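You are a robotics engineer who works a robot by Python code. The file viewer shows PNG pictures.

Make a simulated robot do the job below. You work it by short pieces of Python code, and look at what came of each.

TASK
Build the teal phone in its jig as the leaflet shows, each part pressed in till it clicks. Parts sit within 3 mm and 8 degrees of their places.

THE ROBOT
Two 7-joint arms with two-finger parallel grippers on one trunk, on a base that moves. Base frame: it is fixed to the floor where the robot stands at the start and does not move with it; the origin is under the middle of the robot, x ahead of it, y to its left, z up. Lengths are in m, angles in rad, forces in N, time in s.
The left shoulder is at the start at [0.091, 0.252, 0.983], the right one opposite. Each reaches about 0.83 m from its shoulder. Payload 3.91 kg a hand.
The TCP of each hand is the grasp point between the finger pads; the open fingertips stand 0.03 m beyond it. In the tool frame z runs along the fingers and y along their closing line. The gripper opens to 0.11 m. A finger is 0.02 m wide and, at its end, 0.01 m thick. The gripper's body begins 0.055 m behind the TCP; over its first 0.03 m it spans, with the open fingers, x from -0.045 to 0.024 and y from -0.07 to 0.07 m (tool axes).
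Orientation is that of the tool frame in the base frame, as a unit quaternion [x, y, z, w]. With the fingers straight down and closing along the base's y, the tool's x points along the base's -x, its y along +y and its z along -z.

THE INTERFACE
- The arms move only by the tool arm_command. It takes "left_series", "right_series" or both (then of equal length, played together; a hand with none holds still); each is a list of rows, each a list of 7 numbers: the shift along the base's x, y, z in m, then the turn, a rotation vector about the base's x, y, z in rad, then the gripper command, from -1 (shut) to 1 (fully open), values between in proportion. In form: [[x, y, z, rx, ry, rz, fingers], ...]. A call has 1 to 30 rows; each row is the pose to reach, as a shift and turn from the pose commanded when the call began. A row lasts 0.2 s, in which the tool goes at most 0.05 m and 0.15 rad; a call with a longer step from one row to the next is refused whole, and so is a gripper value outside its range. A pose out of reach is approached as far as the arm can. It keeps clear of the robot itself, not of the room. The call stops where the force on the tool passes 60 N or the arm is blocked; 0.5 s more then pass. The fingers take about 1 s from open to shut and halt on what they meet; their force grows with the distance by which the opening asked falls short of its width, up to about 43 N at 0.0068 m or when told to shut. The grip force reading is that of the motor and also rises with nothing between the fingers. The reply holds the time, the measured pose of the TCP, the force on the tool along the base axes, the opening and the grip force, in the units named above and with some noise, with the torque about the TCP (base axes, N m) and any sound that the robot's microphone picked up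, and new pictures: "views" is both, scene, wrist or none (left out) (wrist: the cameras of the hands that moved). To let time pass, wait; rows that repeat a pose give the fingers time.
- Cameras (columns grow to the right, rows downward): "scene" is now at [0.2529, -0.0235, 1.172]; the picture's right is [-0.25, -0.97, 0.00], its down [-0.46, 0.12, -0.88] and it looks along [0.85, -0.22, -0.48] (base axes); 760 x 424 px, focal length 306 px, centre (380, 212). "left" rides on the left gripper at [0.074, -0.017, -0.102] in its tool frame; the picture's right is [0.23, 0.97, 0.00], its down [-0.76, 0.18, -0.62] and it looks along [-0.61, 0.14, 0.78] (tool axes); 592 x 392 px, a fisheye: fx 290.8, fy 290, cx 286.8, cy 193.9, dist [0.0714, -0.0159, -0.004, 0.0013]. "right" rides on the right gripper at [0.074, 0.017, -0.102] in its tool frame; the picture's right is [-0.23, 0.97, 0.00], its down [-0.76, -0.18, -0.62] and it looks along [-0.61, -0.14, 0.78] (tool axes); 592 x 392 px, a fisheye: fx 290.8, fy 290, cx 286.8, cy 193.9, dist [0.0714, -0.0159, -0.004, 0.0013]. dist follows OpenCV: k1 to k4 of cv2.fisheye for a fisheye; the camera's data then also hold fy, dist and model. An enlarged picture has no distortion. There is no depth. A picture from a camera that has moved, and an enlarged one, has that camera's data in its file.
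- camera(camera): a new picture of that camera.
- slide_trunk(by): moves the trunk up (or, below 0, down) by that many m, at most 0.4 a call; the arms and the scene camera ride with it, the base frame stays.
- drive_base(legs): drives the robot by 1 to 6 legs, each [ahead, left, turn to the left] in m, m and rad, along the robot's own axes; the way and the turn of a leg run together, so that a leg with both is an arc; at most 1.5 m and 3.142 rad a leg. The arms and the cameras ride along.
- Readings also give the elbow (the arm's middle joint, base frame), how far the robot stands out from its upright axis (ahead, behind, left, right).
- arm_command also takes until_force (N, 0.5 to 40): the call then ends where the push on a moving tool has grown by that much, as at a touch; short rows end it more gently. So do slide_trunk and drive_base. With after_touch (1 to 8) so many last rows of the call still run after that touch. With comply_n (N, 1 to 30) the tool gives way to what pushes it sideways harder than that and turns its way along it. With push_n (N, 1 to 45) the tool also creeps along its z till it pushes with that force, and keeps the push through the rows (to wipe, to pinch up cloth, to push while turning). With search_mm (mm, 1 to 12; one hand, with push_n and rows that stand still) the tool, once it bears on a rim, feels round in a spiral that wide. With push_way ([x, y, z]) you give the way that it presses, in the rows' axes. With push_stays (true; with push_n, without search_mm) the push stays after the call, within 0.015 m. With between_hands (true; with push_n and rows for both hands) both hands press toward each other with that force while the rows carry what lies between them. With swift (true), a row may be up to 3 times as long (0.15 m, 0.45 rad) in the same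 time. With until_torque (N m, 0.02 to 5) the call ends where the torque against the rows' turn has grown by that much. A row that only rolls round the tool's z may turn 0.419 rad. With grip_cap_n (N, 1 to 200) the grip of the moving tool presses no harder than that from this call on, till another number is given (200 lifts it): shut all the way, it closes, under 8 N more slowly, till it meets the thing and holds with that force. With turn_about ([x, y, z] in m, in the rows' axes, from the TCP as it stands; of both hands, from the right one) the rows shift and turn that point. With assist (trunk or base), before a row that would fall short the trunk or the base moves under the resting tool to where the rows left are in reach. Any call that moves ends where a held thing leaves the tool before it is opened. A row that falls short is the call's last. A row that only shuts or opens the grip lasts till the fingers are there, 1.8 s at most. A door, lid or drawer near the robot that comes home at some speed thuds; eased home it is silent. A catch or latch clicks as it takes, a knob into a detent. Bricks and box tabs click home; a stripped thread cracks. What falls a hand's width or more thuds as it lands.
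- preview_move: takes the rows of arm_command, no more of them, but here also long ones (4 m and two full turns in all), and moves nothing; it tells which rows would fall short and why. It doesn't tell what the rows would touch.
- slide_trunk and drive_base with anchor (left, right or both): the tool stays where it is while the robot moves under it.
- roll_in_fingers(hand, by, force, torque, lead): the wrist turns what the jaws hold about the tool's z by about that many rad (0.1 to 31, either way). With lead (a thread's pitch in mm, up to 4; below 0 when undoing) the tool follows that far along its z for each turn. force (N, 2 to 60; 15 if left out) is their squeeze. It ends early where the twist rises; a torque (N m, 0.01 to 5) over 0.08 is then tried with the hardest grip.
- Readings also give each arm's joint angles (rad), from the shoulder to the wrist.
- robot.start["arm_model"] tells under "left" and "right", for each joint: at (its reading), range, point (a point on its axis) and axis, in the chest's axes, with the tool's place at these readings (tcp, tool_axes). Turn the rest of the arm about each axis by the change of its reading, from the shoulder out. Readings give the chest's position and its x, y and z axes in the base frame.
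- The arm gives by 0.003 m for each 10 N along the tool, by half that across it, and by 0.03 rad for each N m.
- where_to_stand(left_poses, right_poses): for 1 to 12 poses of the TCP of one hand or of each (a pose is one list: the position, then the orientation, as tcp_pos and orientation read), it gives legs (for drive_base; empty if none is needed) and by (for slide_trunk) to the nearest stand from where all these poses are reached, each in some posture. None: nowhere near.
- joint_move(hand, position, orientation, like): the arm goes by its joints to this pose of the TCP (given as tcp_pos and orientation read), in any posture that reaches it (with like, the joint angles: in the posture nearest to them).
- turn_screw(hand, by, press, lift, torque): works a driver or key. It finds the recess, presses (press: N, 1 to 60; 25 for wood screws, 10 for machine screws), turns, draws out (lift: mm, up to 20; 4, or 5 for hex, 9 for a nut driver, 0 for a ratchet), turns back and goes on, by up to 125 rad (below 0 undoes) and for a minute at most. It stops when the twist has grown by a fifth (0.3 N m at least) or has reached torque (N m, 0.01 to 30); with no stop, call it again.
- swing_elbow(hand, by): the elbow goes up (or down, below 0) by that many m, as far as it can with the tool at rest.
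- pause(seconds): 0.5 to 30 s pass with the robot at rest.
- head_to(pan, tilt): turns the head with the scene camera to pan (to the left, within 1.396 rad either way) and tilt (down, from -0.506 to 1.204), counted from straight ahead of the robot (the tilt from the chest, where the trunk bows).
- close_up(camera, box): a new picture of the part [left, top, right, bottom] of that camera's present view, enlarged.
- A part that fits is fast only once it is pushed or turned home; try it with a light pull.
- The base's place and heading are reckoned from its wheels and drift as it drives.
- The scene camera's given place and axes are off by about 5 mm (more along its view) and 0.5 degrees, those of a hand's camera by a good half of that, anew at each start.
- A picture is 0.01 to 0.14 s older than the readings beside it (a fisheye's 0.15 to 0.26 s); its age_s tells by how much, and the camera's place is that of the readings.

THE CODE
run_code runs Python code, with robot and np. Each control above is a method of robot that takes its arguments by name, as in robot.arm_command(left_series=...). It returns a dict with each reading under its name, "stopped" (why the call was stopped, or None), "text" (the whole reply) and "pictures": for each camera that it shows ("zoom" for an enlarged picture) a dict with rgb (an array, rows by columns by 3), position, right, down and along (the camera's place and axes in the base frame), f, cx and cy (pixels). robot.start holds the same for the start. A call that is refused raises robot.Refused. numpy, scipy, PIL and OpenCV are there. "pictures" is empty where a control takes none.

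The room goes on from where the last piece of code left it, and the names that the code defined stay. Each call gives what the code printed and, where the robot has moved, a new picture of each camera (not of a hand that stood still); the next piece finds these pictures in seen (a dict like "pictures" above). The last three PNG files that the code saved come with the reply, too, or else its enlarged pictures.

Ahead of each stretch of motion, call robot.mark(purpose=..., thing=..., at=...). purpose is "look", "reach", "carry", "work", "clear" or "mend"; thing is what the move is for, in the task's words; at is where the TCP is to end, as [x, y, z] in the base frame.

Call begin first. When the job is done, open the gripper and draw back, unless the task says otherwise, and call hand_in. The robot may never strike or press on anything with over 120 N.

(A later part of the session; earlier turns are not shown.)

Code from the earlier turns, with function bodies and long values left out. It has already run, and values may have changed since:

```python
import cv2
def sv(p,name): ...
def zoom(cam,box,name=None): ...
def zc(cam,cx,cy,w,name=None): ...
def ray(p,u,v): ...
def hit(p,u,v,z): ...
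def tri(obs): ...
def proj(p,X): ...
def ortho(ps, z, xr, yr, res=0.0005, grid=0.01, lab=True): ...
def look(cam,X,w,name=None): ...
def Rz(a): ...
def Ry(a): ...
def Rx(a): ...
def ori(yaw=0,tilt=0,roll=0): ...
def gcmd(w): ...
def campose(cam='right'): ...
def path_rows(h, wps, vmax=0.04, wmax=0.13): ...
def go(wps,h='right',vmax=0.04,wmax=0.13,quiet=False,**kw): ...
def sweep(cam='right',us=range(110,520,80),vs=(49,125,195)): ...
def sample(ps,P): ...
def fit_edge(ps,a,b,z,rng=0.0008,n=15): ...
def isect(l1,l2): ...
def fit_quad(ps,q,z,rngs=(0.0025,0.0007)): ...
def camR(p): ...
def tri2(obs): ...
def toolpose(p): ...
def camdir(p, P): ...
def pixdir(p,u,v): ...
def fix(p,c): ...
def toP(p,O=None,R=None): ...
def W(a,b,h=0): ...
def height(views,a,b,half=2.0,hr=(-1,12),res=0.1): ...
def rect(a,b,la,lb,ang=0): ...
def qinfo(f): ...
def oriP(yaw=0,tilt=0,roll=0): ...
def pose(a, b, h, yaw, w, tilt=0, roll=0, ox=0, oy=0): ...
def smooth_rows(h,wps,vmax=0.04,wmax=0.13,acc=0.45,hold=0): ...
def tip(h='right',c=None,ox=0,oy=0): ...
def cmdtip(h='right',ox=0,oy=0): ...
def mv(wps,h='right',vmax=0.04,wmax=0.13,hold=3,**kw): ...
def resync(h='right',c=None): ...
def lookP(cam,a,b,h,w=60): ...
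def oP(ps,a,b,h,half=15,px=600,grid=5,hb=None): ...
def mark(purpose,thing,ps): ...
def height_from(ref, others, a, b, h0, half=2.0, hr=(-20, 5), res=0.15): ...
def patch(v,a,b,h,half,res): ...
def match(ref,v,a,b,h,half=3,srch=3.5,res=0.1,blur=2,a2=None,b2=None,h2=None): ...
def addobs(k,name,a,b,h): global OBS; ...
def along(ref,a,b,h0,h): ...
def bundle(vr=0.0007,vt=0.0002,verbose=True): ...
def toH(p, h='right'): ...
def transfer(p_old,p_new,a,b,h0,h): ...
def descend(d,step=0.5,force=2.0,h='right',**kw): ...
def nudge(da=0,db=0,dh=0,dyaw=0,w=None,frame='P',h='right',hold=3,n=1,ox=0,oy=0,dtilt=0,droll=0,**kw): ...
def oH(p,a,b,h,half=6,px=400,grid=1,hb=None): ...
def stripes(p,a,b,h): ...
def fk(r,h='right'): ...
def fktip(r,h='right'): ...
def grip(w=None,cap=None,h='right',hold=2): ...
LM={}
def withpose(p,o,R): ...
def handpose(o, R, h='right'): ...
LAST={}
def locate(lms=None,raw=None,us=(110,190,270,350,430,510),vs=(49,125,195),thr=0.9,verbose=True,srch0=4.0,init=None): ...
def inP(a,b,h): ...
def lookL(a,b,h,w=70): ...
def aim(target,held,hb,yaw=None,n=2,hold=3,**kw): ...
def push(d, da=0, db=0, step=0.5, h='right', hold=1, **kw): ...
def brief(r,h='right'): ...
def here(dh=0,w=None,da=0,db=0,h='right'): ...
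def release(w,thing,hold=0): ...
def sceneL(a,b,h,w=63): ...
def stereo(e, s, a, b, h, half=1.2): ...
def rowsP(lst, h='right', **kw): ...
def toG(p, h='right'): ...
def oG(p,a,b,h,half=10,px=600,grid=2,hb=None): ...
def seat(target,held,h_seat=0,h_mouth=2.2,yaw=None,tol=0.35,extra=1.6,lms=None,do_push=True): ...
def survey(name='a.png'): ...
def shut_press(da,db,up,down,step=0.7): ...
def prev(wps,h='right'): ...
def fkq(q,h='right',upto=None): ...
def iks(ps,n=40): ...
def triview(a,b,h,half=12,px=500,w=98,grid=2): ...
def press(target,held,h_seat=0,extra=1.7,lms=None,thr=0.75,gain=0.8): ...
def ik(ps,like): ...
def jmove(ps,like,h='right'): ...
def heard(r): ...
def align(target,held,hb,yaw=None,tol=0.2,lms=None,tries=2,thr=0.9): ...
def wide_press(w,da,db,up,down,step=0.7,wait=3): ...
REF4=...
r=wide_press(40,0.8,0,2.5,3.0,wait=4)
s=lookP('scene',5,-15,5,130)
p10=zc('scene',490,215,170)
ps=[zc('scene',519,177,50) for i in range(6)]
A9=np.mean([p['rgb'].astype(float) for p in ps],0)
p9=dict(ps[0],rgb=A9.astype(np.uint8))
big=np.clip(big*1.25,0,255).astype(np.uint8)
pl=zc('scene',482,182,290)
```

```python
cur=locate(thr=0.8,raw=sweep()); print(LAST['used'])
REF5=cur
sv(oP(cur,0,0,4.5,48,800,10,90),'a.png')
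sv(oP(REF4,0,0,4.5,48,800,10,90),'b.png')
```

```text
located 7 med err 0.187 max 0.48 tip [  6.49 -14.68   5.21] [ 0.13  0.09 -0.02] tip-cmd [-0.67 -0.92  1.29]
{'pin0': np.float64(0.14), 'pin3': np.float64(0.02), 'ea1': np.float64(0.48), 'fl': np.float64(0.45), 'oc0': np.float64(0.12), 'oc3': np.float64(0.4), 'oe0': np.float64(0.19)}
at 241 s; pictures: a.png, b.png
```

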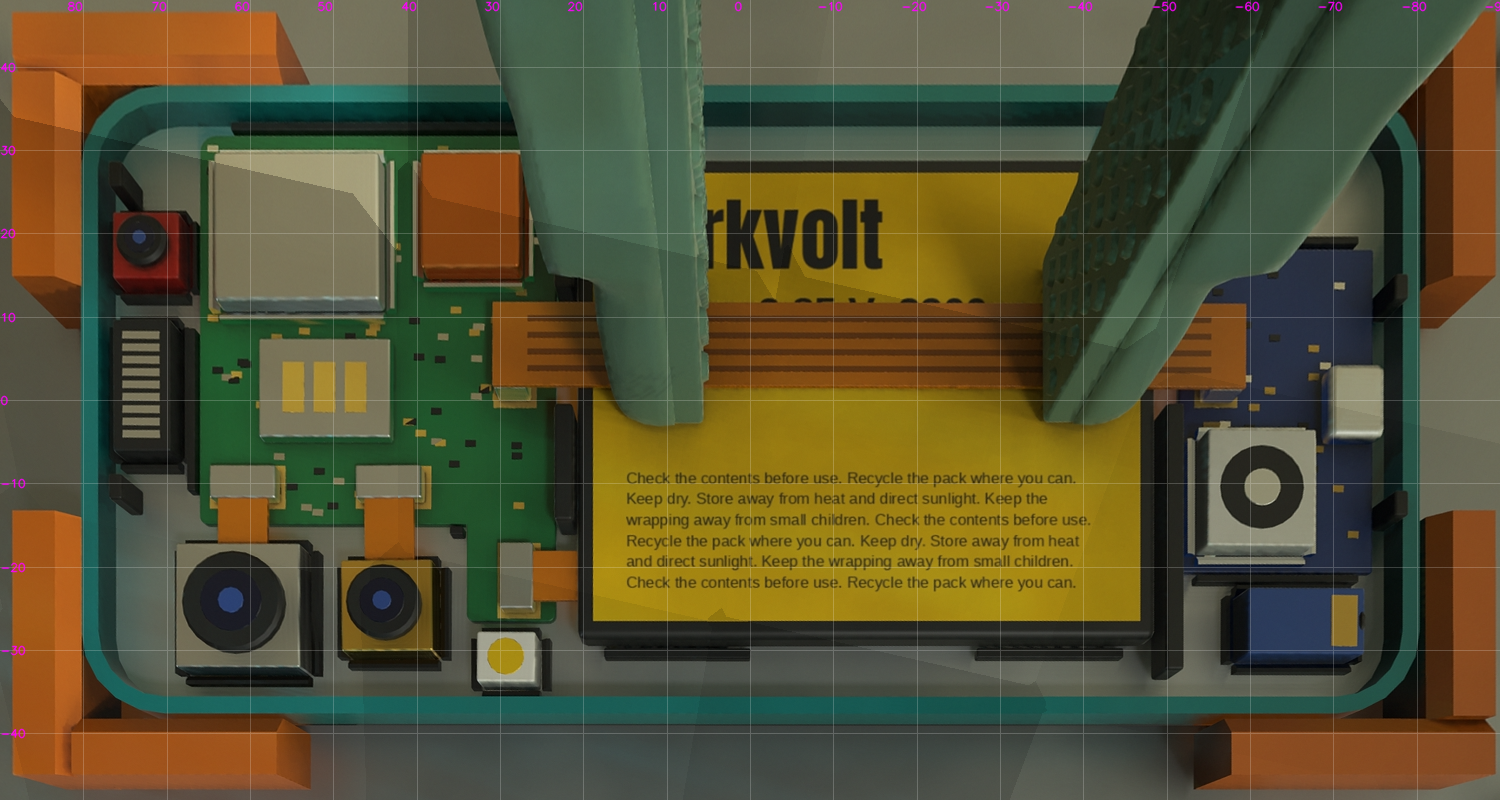

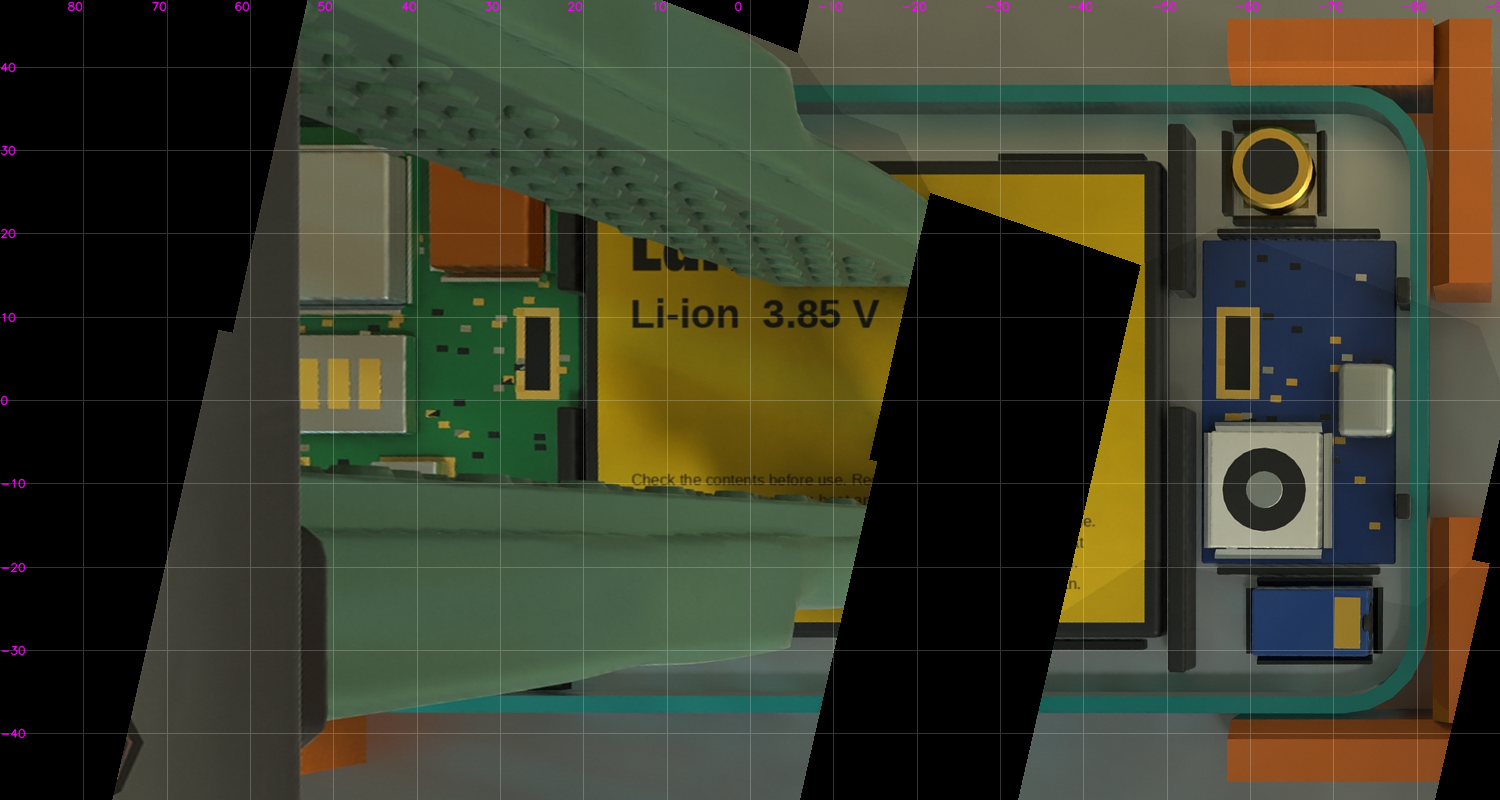

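```python
raw5=LAST['raw']
for n,(ref,a,b,h,half) in LM.items():
    m=match(ref,cur,a,b,h,half=half,srch=1.5,res=0.08,blur=1.5)
    print(n,np.round([a,b,h,half],1),None if not m else np.round(m,2))
```

```text
pin0 [ 50.2 100.2  -3.6   4.6] [0.15 0.16 0.85]
pin1 [  50.2 -100.8   -3.6    4.6] [ 0.15 -0.28  0.91]
pin2 [ -49.6 -100.9   -3.6    4.6] [-0.13  0.04  0.87]
pin3 [-49.6 100.2  -3.6   4.6] [-0.01 -0.01  0.86]
sub0 [ 11.8 -55.2   1.    1.8] None
sub1 [  1.  -55.2   1.    1.8] [0.08 0.26 0.75]
sub2 [ 11.8 -60.    1.    1.8] None
sub3 [  1.  -60.    1.    1.8] [0.12 0.28 0.75]
jk0 [-24.  -70.5   4.5   1.8] [0.18 0.35 0.99]
jk1 [-29.  -70.5   4.5   1.8] [0.19 0.36 0.99]
ea0 [ 8.2 73.3  3.   1.8] [0.56 0.9  1.  ]
ea1 [-3.8 73.3  3.   1.8] [0.49 0.36 1.  ]
fl [-31.   28.9   4.6   2.6] [0.26 0.39 1.  ]
oc0 [45.2 87.6  6.   1.5] [-0.08 -0.14  0.82]
oc1 [ 45.2 -88.5   6.    1.5] [-0.16 -0.35  0.98]
oc2 [-44.8 -88.5   6.    1.5] None
oc3 [-44.8  87.6   6.    1.5] [-0.38 -0.18  0.98]
oe0 [45.2 56.3  6.   1.5] [-0.08 -0.19  0.96]
oe1 [ 45.2 -57.1   6.    1.5] None
oe2 [-44.8 -57.1   6.    1.5] None
oe3 [-44.8  56.3   6.    1.5] [-0.08  1.2   0.88]
mb0 [-7.  65.3  1.   1.6] [0.21 0.37 0.62]
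mb1 [-11.3  57.2   1.    1.6] [0.25 0.32 0.54]
mb2 [-7.  47.5  1.   1.6] [0.2  0.35 0.67]
mb3 [-11.3  39.2   1.    1.6] [0.27 0.37 0.61]
mb4 [-16.4  30.    1.    1.6] [0.19 0.18 0.68]
mb5 [-24.6  25.8   1.    1.6] [0.12 0.55 0.41]
mb6 [11.3 26.3  1.   1.6] None
mb7 [ 1.2 30.4  1.   1.6] [0.25 0.47 0.73]
spk [-10.5 -61.7   4.7   3. ] [0.28 0.35 0.99]
mot [ 28.3 -62.    3.1   3.8] None
sim0 [ 2.3 54.8  2.7  3.6] [0.34 0.44 0.74]
sim1 [ 2.3 47.2  2.7  3.6] [0.33 0.44 0.52]
at 241 s; pictures: none, as the robot has not moved
```

```python
def shiftref(ref,da,db):
    f=lambda p: dict(p,position=p['position']+np.array([da,db,0])/1e3)
    return [f(p) for p in ref] if isinstance(ref,list) else f(ref)
for n in list(LM):
    if n[:2] in ('pi','oc','oe'):
        ref,a,b,h,half=LM[n]; LM[n]=(shiftref(ref,-0.27,-0.47),a-0.27,b-0.47,h,half)
    if n[:2] in ('su','mb','si') or n=='ea0': LM.pop(n)
REF5=shiftref(cur,-0.24,-0.37)
LM.update(lab0=(REF5,-26.7,18.3,4.3,1.5),lab1=(REF5,-26.7,-47.2,4.3,1.5),lab2=(REF4,27.1,-47.3,4.3,1.5))
cur=locate(thr=0.8,raw=raw5); print(LAST['used']); REF5=cur
src=np.array([(229,685),(355,693),(456,747),(537,721),(992,750),(1013,406),(567,376),(1163,767),(317,526)],float)
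dst=np.array([(-24.7,61.2,5.9),(-24.7,43.35,5.9),(-31,28.9,4.6),(-26.7,18.3,4.3),(-26.7,-47.2,4.3),(27.1,-47.2,4.3),(27.1,18.3,4.3),(-26.5,-71.6,4.5),(2.3,51,2.7)])
Am=np.linalg.lstsq(np.c_[dst[:,:2],np.ones(len(dst))],src-np.outer(dst[:,2]-4.5,[-0.4,-3.5]),rcond=None)[0]
print(Am,(np.c_[dst[:,:2],np.ones(len(dst))]@Am+np.outer(dst[:,2]-4.5,[-0.4,-3.5])-src).round(1))
inv=lambda uv: (np.array(uv,float)-Am[2])@np.linalg.inv(Am[:2])
for nm,uv in dict(top=(345,505),coil=(755,600),bot=(1136,629),coilc=(759,424),topc=((125+530+503+106)/4,(150+181+503+478)/4),botc=((1032+1228+1192+997)/4,(226+238+672+660)/4)).items(): print(nm,inv(uv).round(1))
aa,bb=np.meshgrid(np.arange(70,-45,-0.125),np.arange(90,-90,-0.125),indexing='ij')
uv=np.stack([aa,bb,np.ones_like(aa)],-1)@Am
wp=cv2.remap(big,uv[...,0].astype(np.float32),uv[...,1].astype(np.float32),cv2.INTER_LINEAR)
for a in range(-40,71,10): y=int((70-a)*8); cv2.line(wp,(0,y),(1440,y),(255,0,255),1); cv2.putText(wp,str(a),(0,y),0,0.5,(255,0,255),1)
for b in range(-80,81,10): x=int((90-b)*8); cv2.line(wp,(x,0),(x,920),(255,0,255),1); cv2.putText(wp,str(b),(x,12),0,0.5,(255,0,255),1)
sv(wp,'a.png')
```

```text
located 14 med err 0.08 max 0.33 tip [  6.29 -15.04   5.16] [ 0.14  0.15 -0.04] tip-cmd [-0.87 -1.28  1.24]
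{'pin0': np.float64(0.16), 'pin1': np.float64(0.13), 'pin2': np.float64(0.09), 'pin3': np.float64(0.06), 'jk0': np.float64(0.02), 'jk1': np.float64(0.01), 'fl': np.float64(0.05), 'oc0': np.float64(0.11), 'oc1': np.float64(0.23), 'oc3': np.float64(0.33), 'oe0': np.float64(0.13), 'spk': np.float64(0.07), 'lab0': np.float64(0.02), 'lab1': np.float64(0.04)}
[[  0.5121  -6.4624]
 [ -7.005   -0.4695]
 [674.2111 558.5666]] [[ 3.3 -0.4]
 [ 2.3 -0.1]
 [-0.1 -2. ]
 [-4.6  2.2]
 [-0.7  4. ]
 [ 5.8  0.3]
 [-7.  -0.5]
 [-0.8 -3.6]
 [ 1.9  0.1]]
top [ 4.8 47.4]
coil [ -5.5 -11.9]
bot [ -6.1 -66.4]
coilc [ 21.6 -10.5]
topc [31.8 53.5]
botc [ 21.4 -61. ]
at 241 s; pictures: a.png
```

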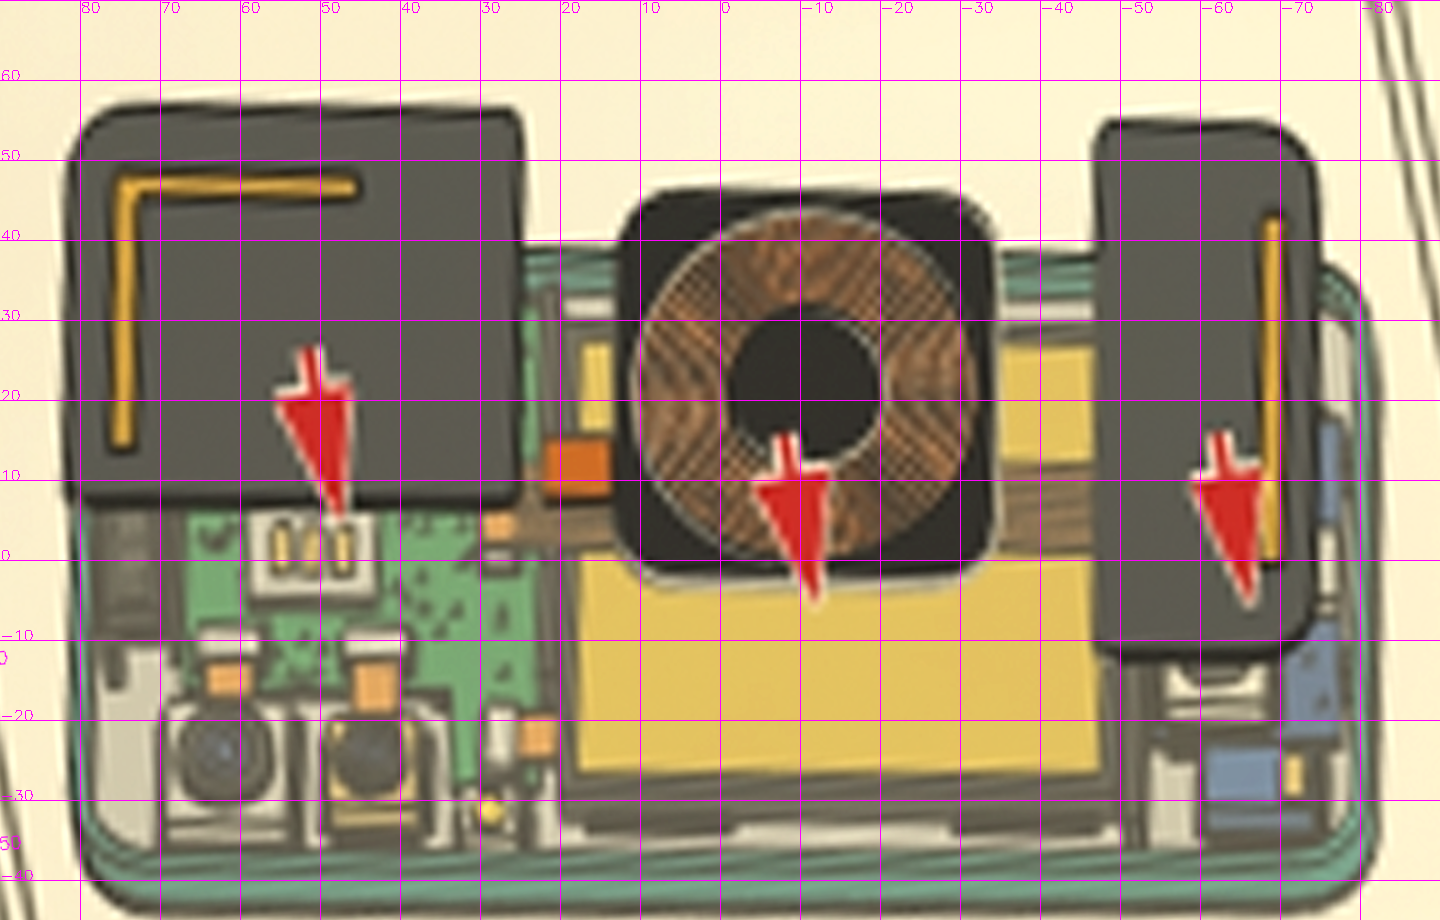

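```python
g=lambda p,u,v: p['along']+p['right']*(u-p['cx'])/p['f']+p['down']*(v-p['cy'])/p['f']
cs_=[]
for (u,v) in ((396,112),(554,106),(570,228),(410,257)):
    z=zc('scene',u,v,40); cs_.append(z)
sv(np.vstack([np.hstack([cs_[0]['rgb'],cs_[1]['rgb']]),np.hstack([cs_[3]['rgb'],cs_[2]['rgb']])]),'a.png')
```

```text
at 241 s; pictures: a.png
```

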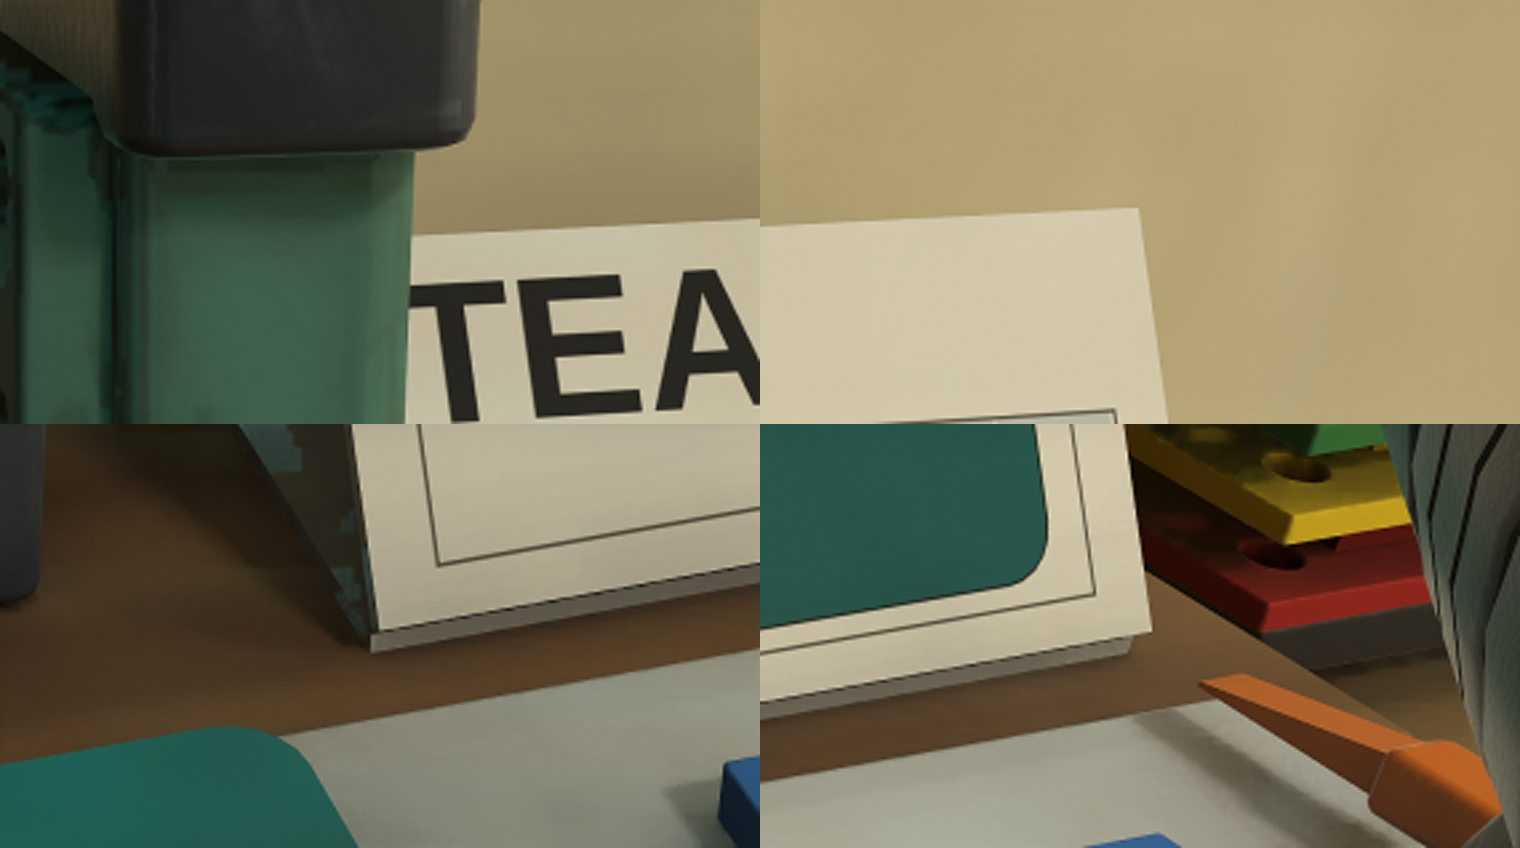

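```python
dT=ray(cs_[0],413,235)[1]; dTR=ray(cs_[1],378,208)[1]; dBR=ray(cs_[2],392,207)[1]; dBL=ray(cs_[3],378,207)[1]
ex=np.cross(np.cross(dT,dTR),np.cross(dBL,dBR)); ex/=np.linalg.norm(ex); ex*=np.sign(-ex[1])
ey=np.cross(ex,np.cross(dTR,dBR)); ey/=np.linalg.norm(ey); ey*=np.sign(-ey[2]); nl=np.cross(ex,ey); print(ex,ey)
def toLf(p,u,v):
    d=ray(p,u,v)[1]; d=d/(d@nl); return np.array([d@ex,d@ey])*1e3
b2p=lambda uv:((uv[0]+.5)/3-.5+150,(uv[1]+.5)/3-.5+100)
srcL=np.array([toLf(p9,*b2p(q)) for q in src])
arrow=toLf(p9,*b2p((755,600)))-toLf(p9,*b2p((738,460))); print('arrow',arrow)
Am=np.linalg.lstsq(np.c_[dst[:,:2],np.ones(len(dst))],srcL,rcond=None)[0]
sc_=np.linalg.norm(Am[:2,0]); se=np.linalg.norm(Am[:2,1])/sc_; vz=np.array([0,-sc_*np.sqrt(1-se**2)]); print(sc_,np.degrees(np.arcsin(se)),np.degrees(np.arctan2(Am[0,0],-Am[1,0])),np.degrees(np.arctan2(-Am[1,1],-Am[0,1])))
Am=np.linalg.lstsq(np.c_[dst[:,:2],np.ones(len(dst))],srcL-np.outer(dst[:,2]-4.5,vz),rcond=None)[0]
print(((np.c_[dst[:,:2],np.ones(len(dst))]@Am+np.outer(dst[:,2]-4.5,vz)-srcL)/sc_).round(2)); print('per mm lift',vz@np.linalg.inv(Am[:2]))
def warpL(p,hh,a0=45,a1=-45):
    aa,bb=np.meshgrid(np.arange(a0,a1,-0.125),np.arange(90,-90,-0.125),indexing='ij')
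    l=(np.stack([aa,bb,np.ones_like(aa)],-1)@Am+vz*(hh-4.5))/1e3
    D=nl+l[...,:1]*ex+l[...,1:]*ey; z=D@np.array(p['along'])
    wp=cv2.remap(p['rgb'],(p['cx']+p['f']*(D@np.array(p['right']))/z).astype(np.float32),(p['cy']+p['f']*(D@np.array(p['down']))/z).astype(np.float32),cv2.INTER_CUBIC)
    wp=np.clip(wp*1.25,0,255).astype(np.uint8); w0=wp.copy()
    for a in range(-40,71,10): y=int((a0-a)*8); cv2.line(wp,(0,y),(1440,y),(255,0,255),1); cv2.putText(wp,str(a),(0,y),0,0.5,(255,0,255),1)
    for b in range(-80,81,10): x=int((90-b)*8); cv2.line(wp,(x,0),(x,920),(255,0,255),1); cv2.putText(wp,str(b),(x,12),0,0.5,(255,0,255),1)
    return (wp*0.5+w0*0.5).astype(np.uint8)
lift=21.3/(vz@np.linalg.inv(Am[:2]))[0]; print(lift)
sv(warpL(p9,4.3),'a.png'); sv(warpL(p9,4.5+lift),'b.png')
```

```text
[ 0.0416 -0.9991 -0.0089] [-0.4928 -0.0128 -0.87  ]
arrow [-0.2311 11.9869]
0.7037279713902326 51.05130711997004 11.281398295621733 12.149992861118735
[[ 0.12 -0.2 ]
 [ 0.3  -0.14]
 [ 0.2  -0.08]
 [-0.41  0.37]
 [-0.03  0.5 ]
 [ 0.69  0.2 ]
 [-0.78 -0.32]
 [-0.26 -0.56]
 [ 0.16  0.24]]
per mm lift [0.7836 0.1563]
27.183835906212277
at 241 s; pictures: a.png, b.png
```

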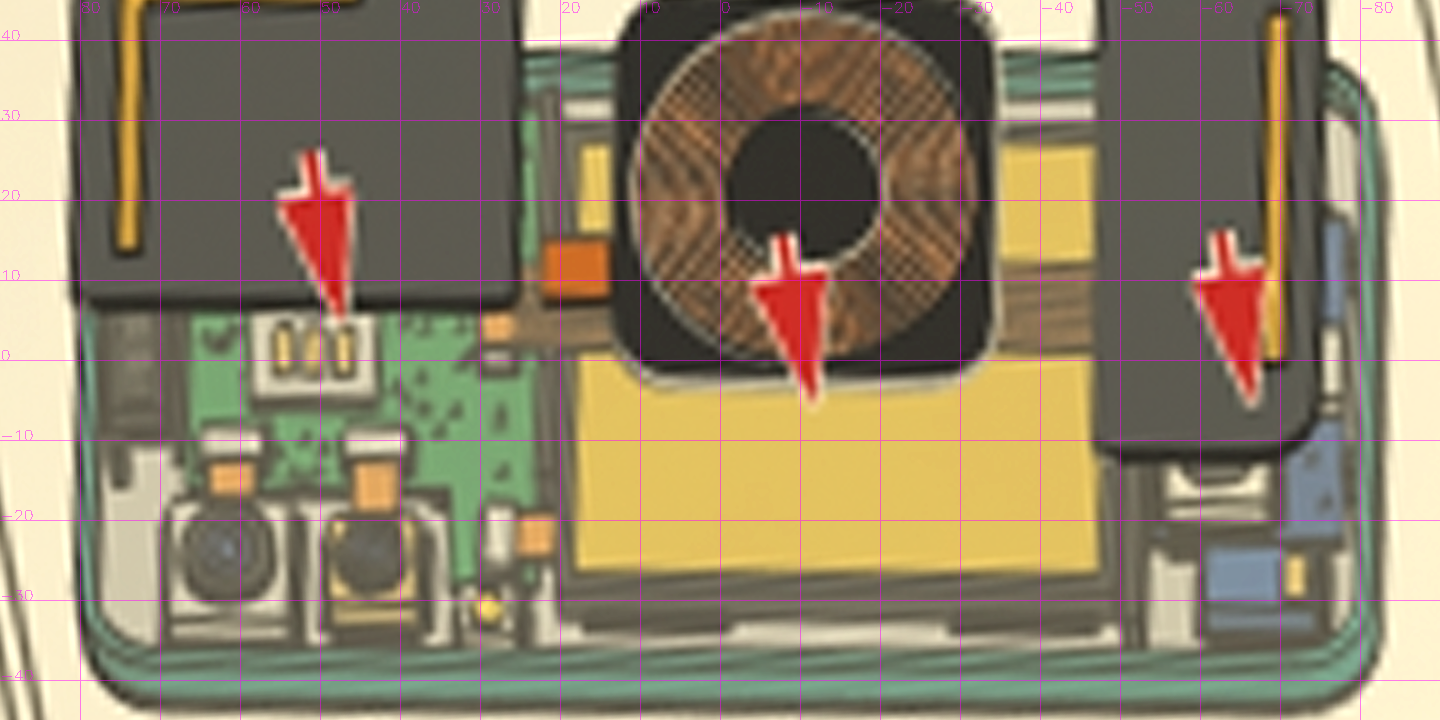

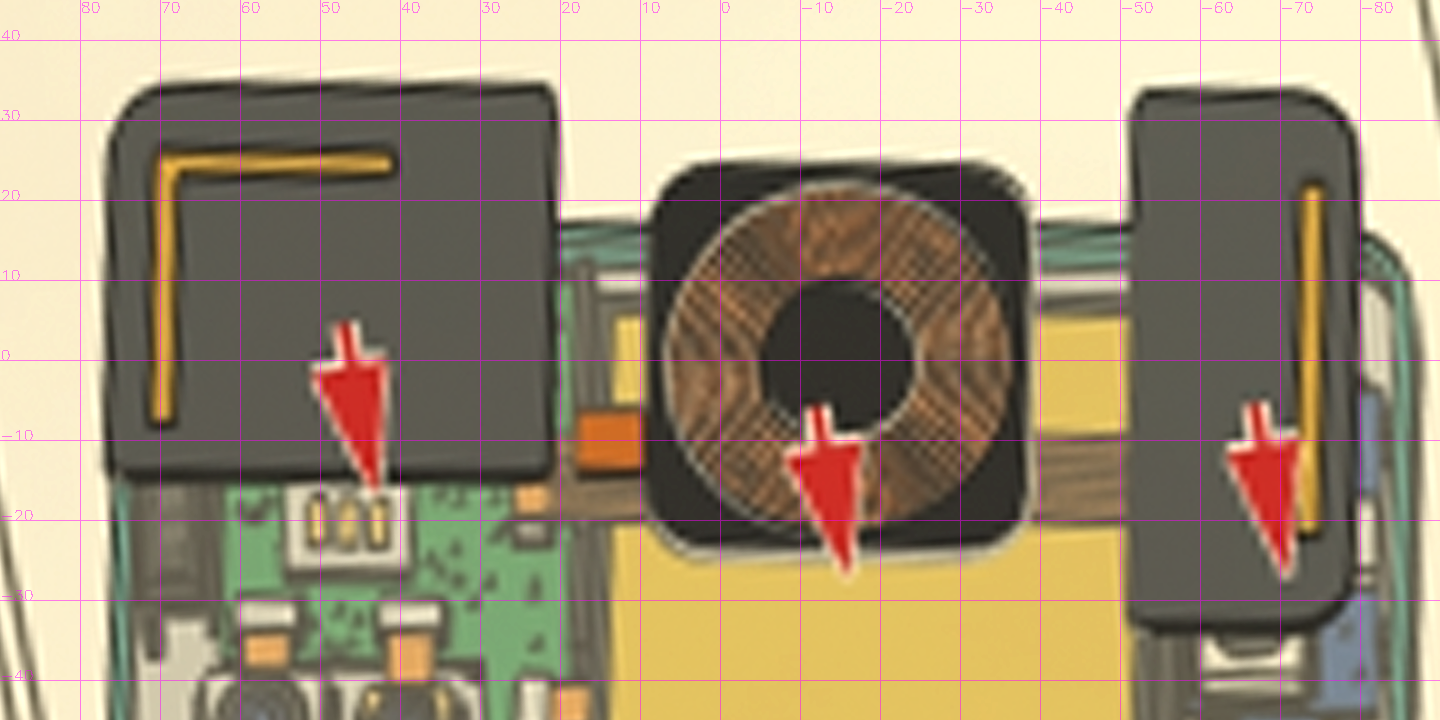

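```python
ims=[]
for nm,(a,b,h,la,lb,an) in dict(coil=(246.5,-148,-3.5,46,47,1),top=(240.5,-63.5,-3.3,47.5,55.5,-3.4),bot=(174,-67,-12.2,27.5,65.5,-3)).items():
    s=lookP('scene',a,b,h,63); q=fit_quad(s,rect(a,b,la,lb,an),h/1e3); print(nm,None if q is None else qinfo(q)); ims.append(oP(s,a,b,h,40,500,10))
sv(np.hstack(ims),'a.png')
ps=[here(25,54),pose(150,-100,45,1,54),pose(252,-148,4,1,54)]
prev(ps)
```

```text
coil (array([ 245.8, -147.8]), array([41.48, 46.31, 49.07, 46.79]), -0.56)
top (array([239.83, -62.03]), array([55.15, 48.9 , 55.15, 49.  ]), -3.59)
bot (array([173.37, -68.38]), array([66.23, 28.8 , 66.51, 28.79]), -3.39)
at 241 s; pictures: scene, a.png
```

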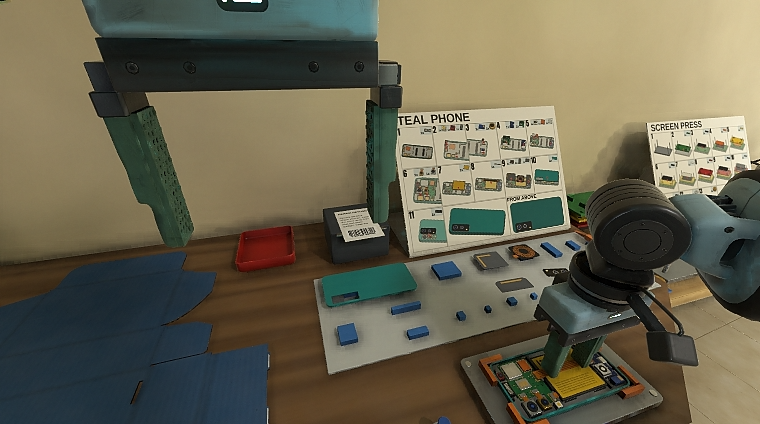

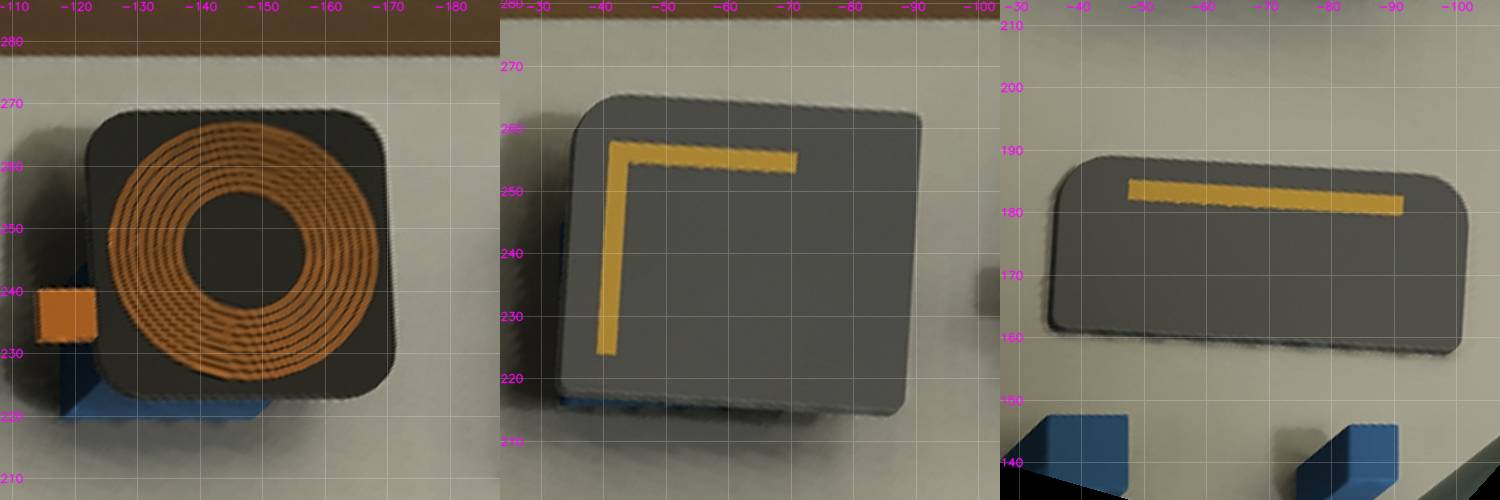

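```python
ps=[here(22,44,da=4),pose(140,-90,40,1.3,55),pose(248,-146,18,1.3,55),pose(252.5,-147,5,1.3,55)]
print(prev(ps))
mark('reach','charging coil',ps[-1]); r=mv(ps)
e,sH,lH=triview(-6,0,-7,34,500,98,5)
```

```text
every row is in reach
t 243.8 F [0.19, -0.14, -0.42] T [-0.01, 0.0, -0.01] w 0.055 gf 0.1
   tip [ 252.64 -146.08    4.  ] [1.17 0.03 0.19] cmd [ 252.5 -147.     5. ]
slope [ 0.49  -0.122] slope [ 1.076 -1.198] slope [ 0.737 -1.084]
at 244 s; pictures: scene, right, a.png
```

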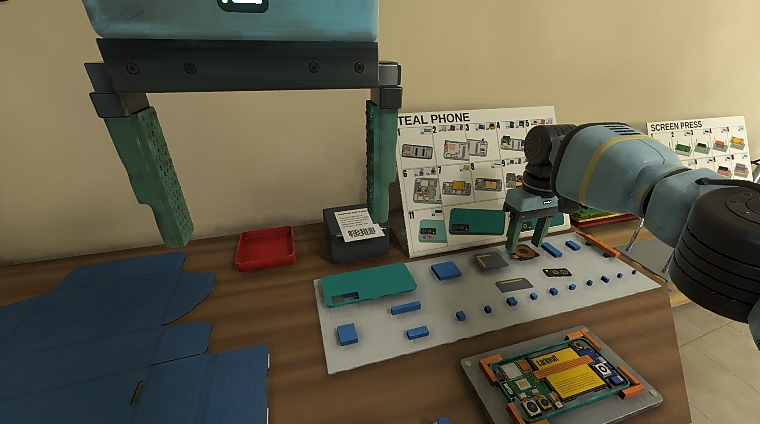

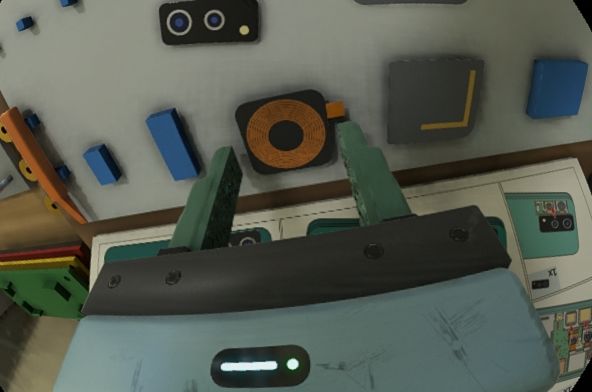

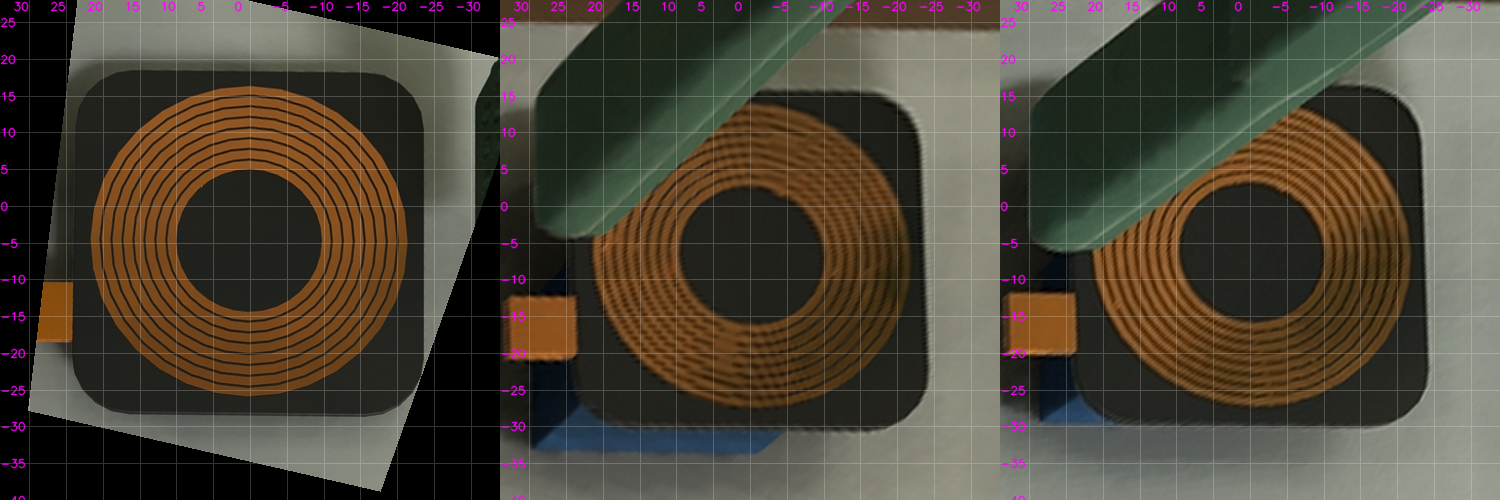

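```python
r=nudge(1.5,0,-9.0,frame='H',n=2)
e,sH,lH=triview(-6,0,1.5,34,500,130,5)
s=lookP('scene',250,-147,-3,50); sv(s['rgb'],'b.png')
```

```text
t 244.9 F [0.13, 0.08, 0.05] T [0.04, 0.0, 0.02] w 0.055 gf 0.1
   tip [ 253.45 -146.6    -5.01] [ 1.21 -0.02  0.12] cmd [ 254.   -146.97   -4.  ]
slope [ 0.521 -0.129] slope [ 1.072 -1.195] slope [ 0.735 -1.081]
at 245 s; pictures: scene, right, a.png, b.png
```

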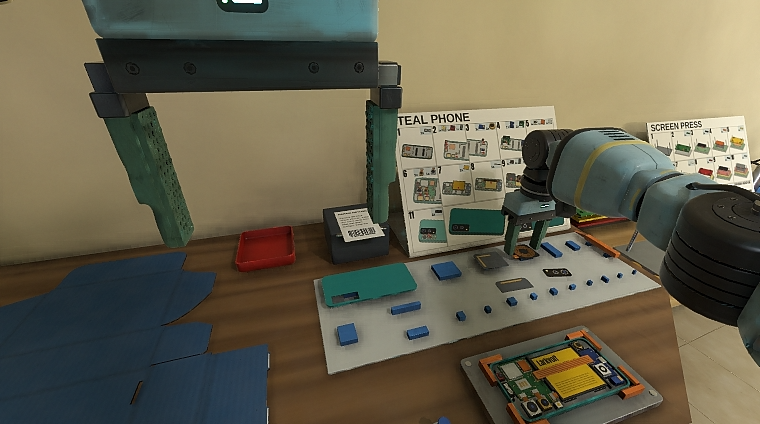

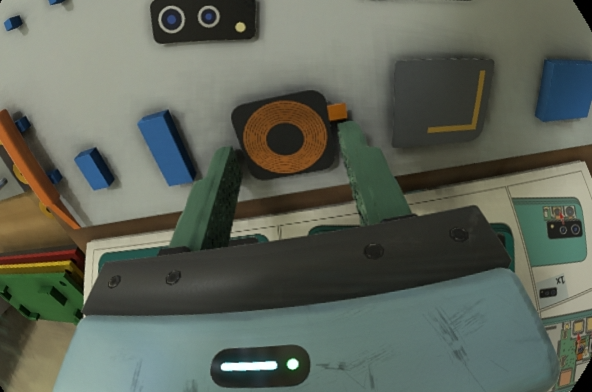

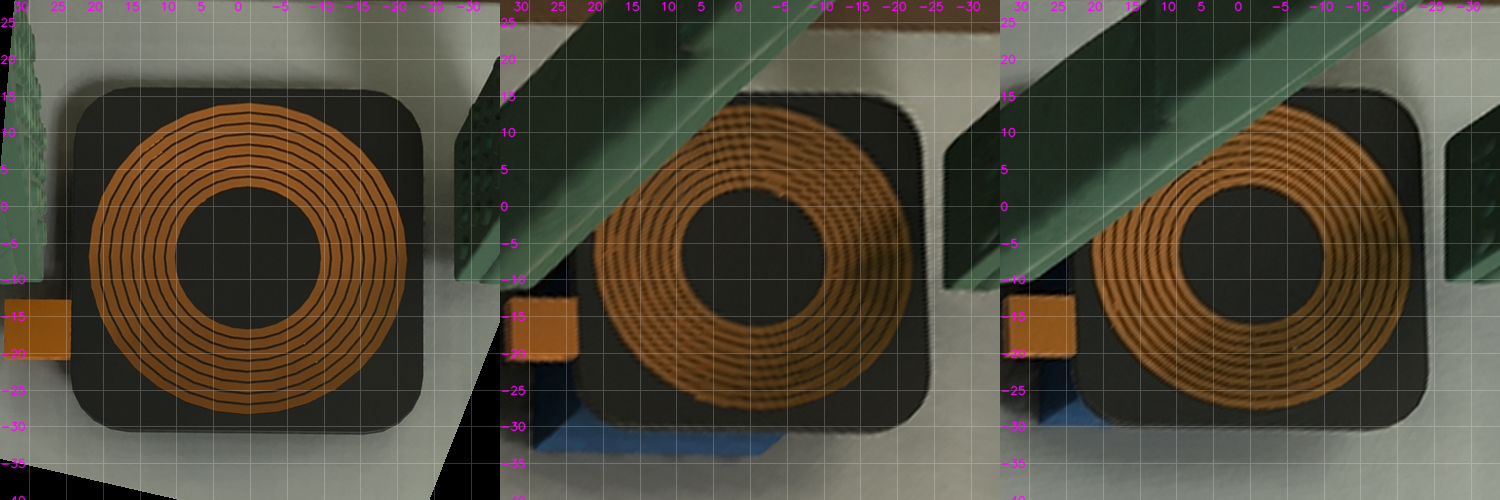

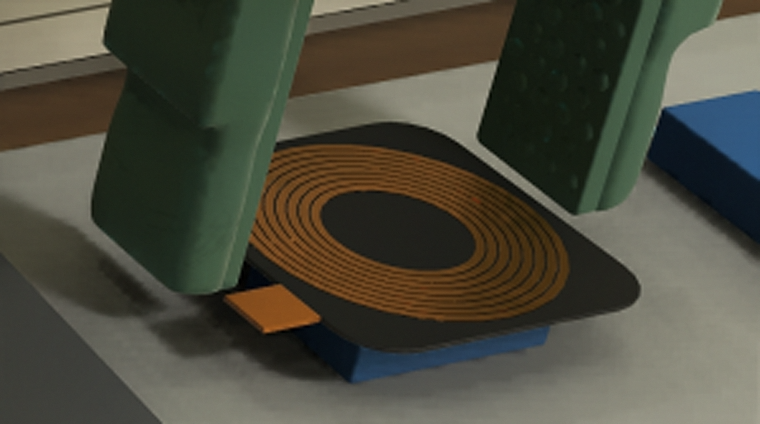

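```python
r=grip(None,6)
e,sH,lH=triview(-6,0,2.1,34,500,130,5)
```

```text
t 246.3 F [0.22, -0.08, 0.01] T [0.03, -0.02, 0.02] w 0.0477 gf 4.8
slope [ 0.523 -0.13 ] slope [ 1.074 -1.197] slope [ 0.736 -1.083]
at 246 s; pictures: scene, right, a.png
```

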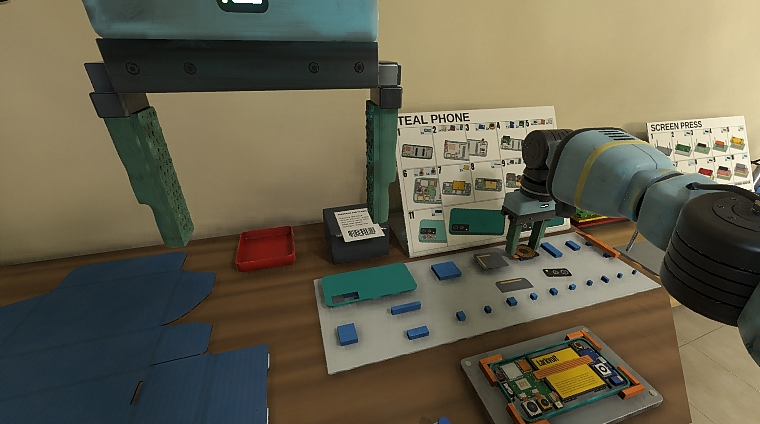

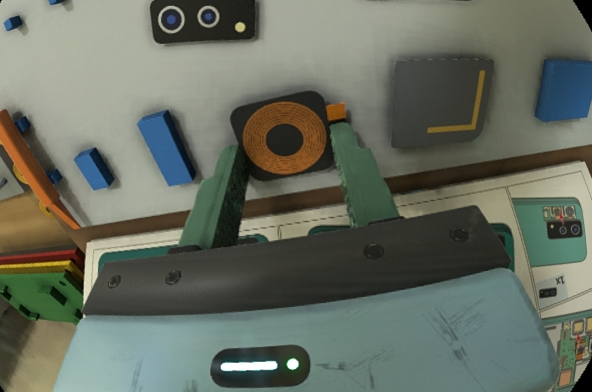

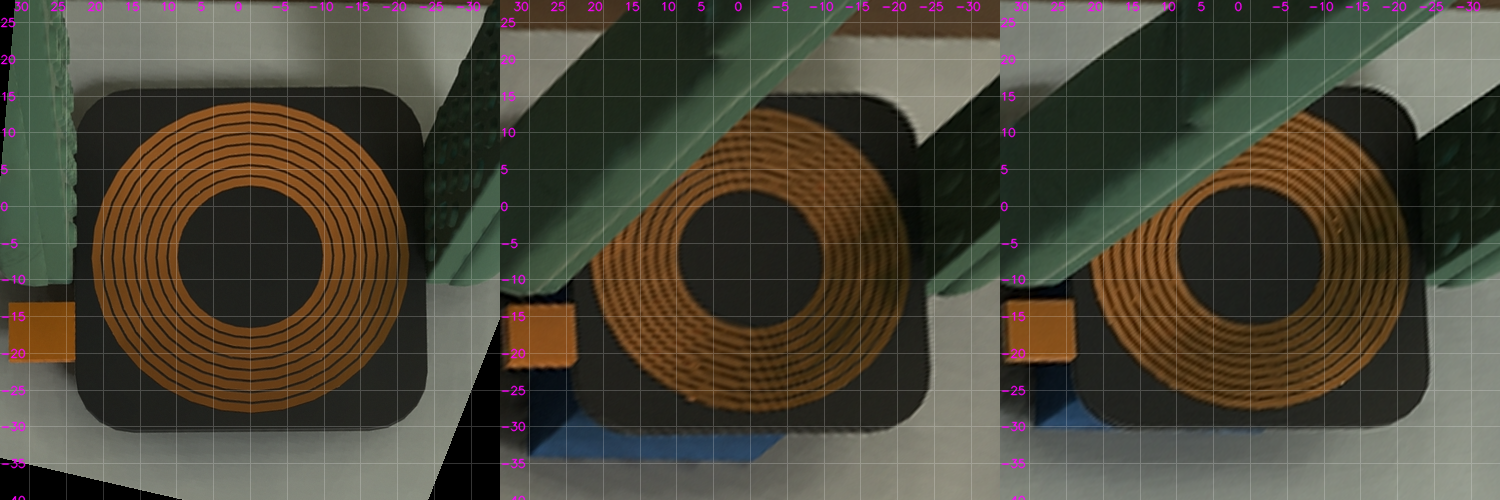

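```python
V14=dict(top=lookP('right',240,-63,-3.3,130),glass=lookP('right',177,-175,-12,130),ph=[sceneL(a_,b_,4.5,70) for a_,b_ in ((0,55),(0,0),(0,-55))])
ps=[here(22),pose(130,-85,45,0,0),pose(12,-15,24,-0.3,0),pose(8.2,-13.0,9.5,-0.3,0)]
mark('carry','charging coil',ps[-1]); r=mv(ps)
LM.pop('lab2',None)
cur=locate(thr=0.8)
e=lookP('right',0,-14,10,130); sv(oH(e,-6,0,2.1,34,800,5),'a.png')
```

```text
scene shift [ 0.35 -3.22] 1 1
scene not matched
scene shift [0.67 1.43] 2 2
t 249.4 F [0.1, -0.26, -0.45] T [-0.02, -0.01, 0.01] w 0.0477 gf 4.7
   tip [  6.12 -14.9    7.55] [-0.23  0.24  0.11] cmd [  8.2 -13.    9.5]
located 11 med err 0.046 max 0.29 tip [  5.71 -15.07   9.72] [-0.3   0.15  0.03] tip-cmd [-2.49 -2.07  0.22]
at 249 s; pictures: scene, right, a.png
```

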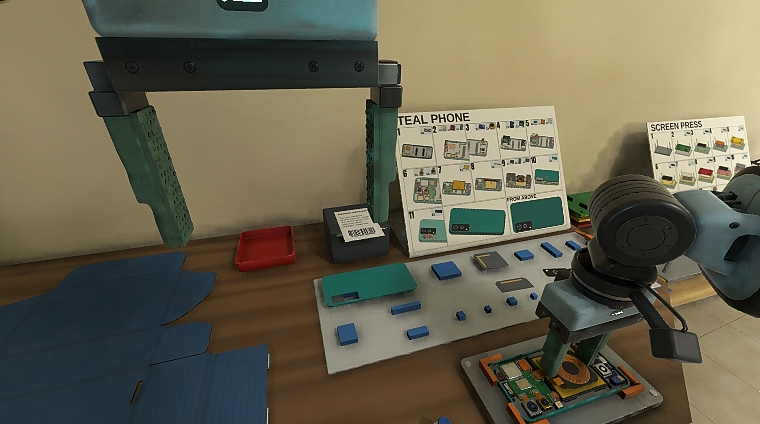

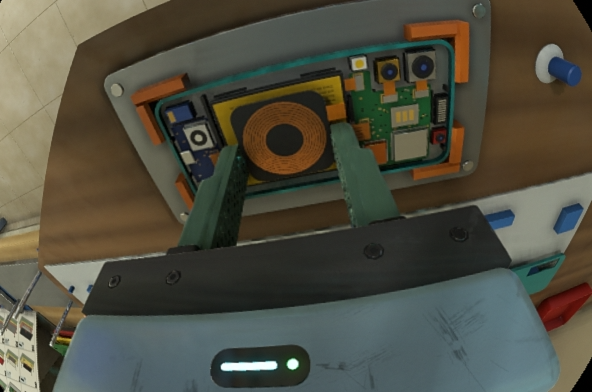

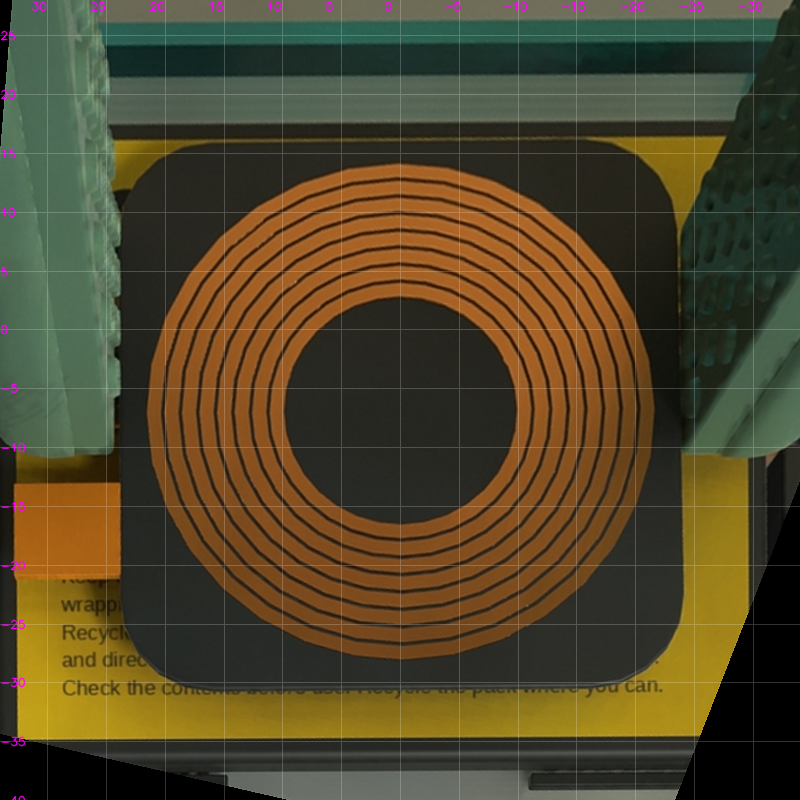

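```python
HELD=(-7.1,-0.1,1.7); TG=(0.25,-14.3)
print(align(TG,HELD,6.9,-0.3,tol=0.5,tries=2,thr=0.8))
```

```text
step [ 1.63  0.83 -4.54] 0.0
t 250.5 F [-0.57, -0.41, 1.58] T [0.0, 0.02, -0.01] w 0.0477 gf 5.0
   tip [  8.2  -13.12   4.76] [-0.25  0.15  0.11] cmd [  9.83 -12.17   4.96]
located 14 med err 0.074 max 0.38 tip [  7.93 -14.14   5.22] [-0.29  0.12  0.08] tip-cmd [-1.9  -1.97  0.26]
part [  0.83 -14.21   6.93]
step [-0.58 -0.09 -0.03] 0
t 251.4 F [-0.24, -0.67, 2.73] T [-0.02, -0.02, -0.03] w 0.0477 gf 5.0
   tip [  8.2  -13.11   4.77] [-0.26  0.15  0.12] cmd [  9.25 -12.26   4.93]
located 14 med err 0.075 max 0.37 tip [  7.92 -14.14   5.21] [-0.29  0.07  0.1 ] tip-cmd [-1.33 -1.88  0.28]
part [  0.83 -14.21   6.92]
False
at 251 s; pictures: scene, right, 1849_zoom.png, 1850_zoom.png, 1851_zoom.png
```

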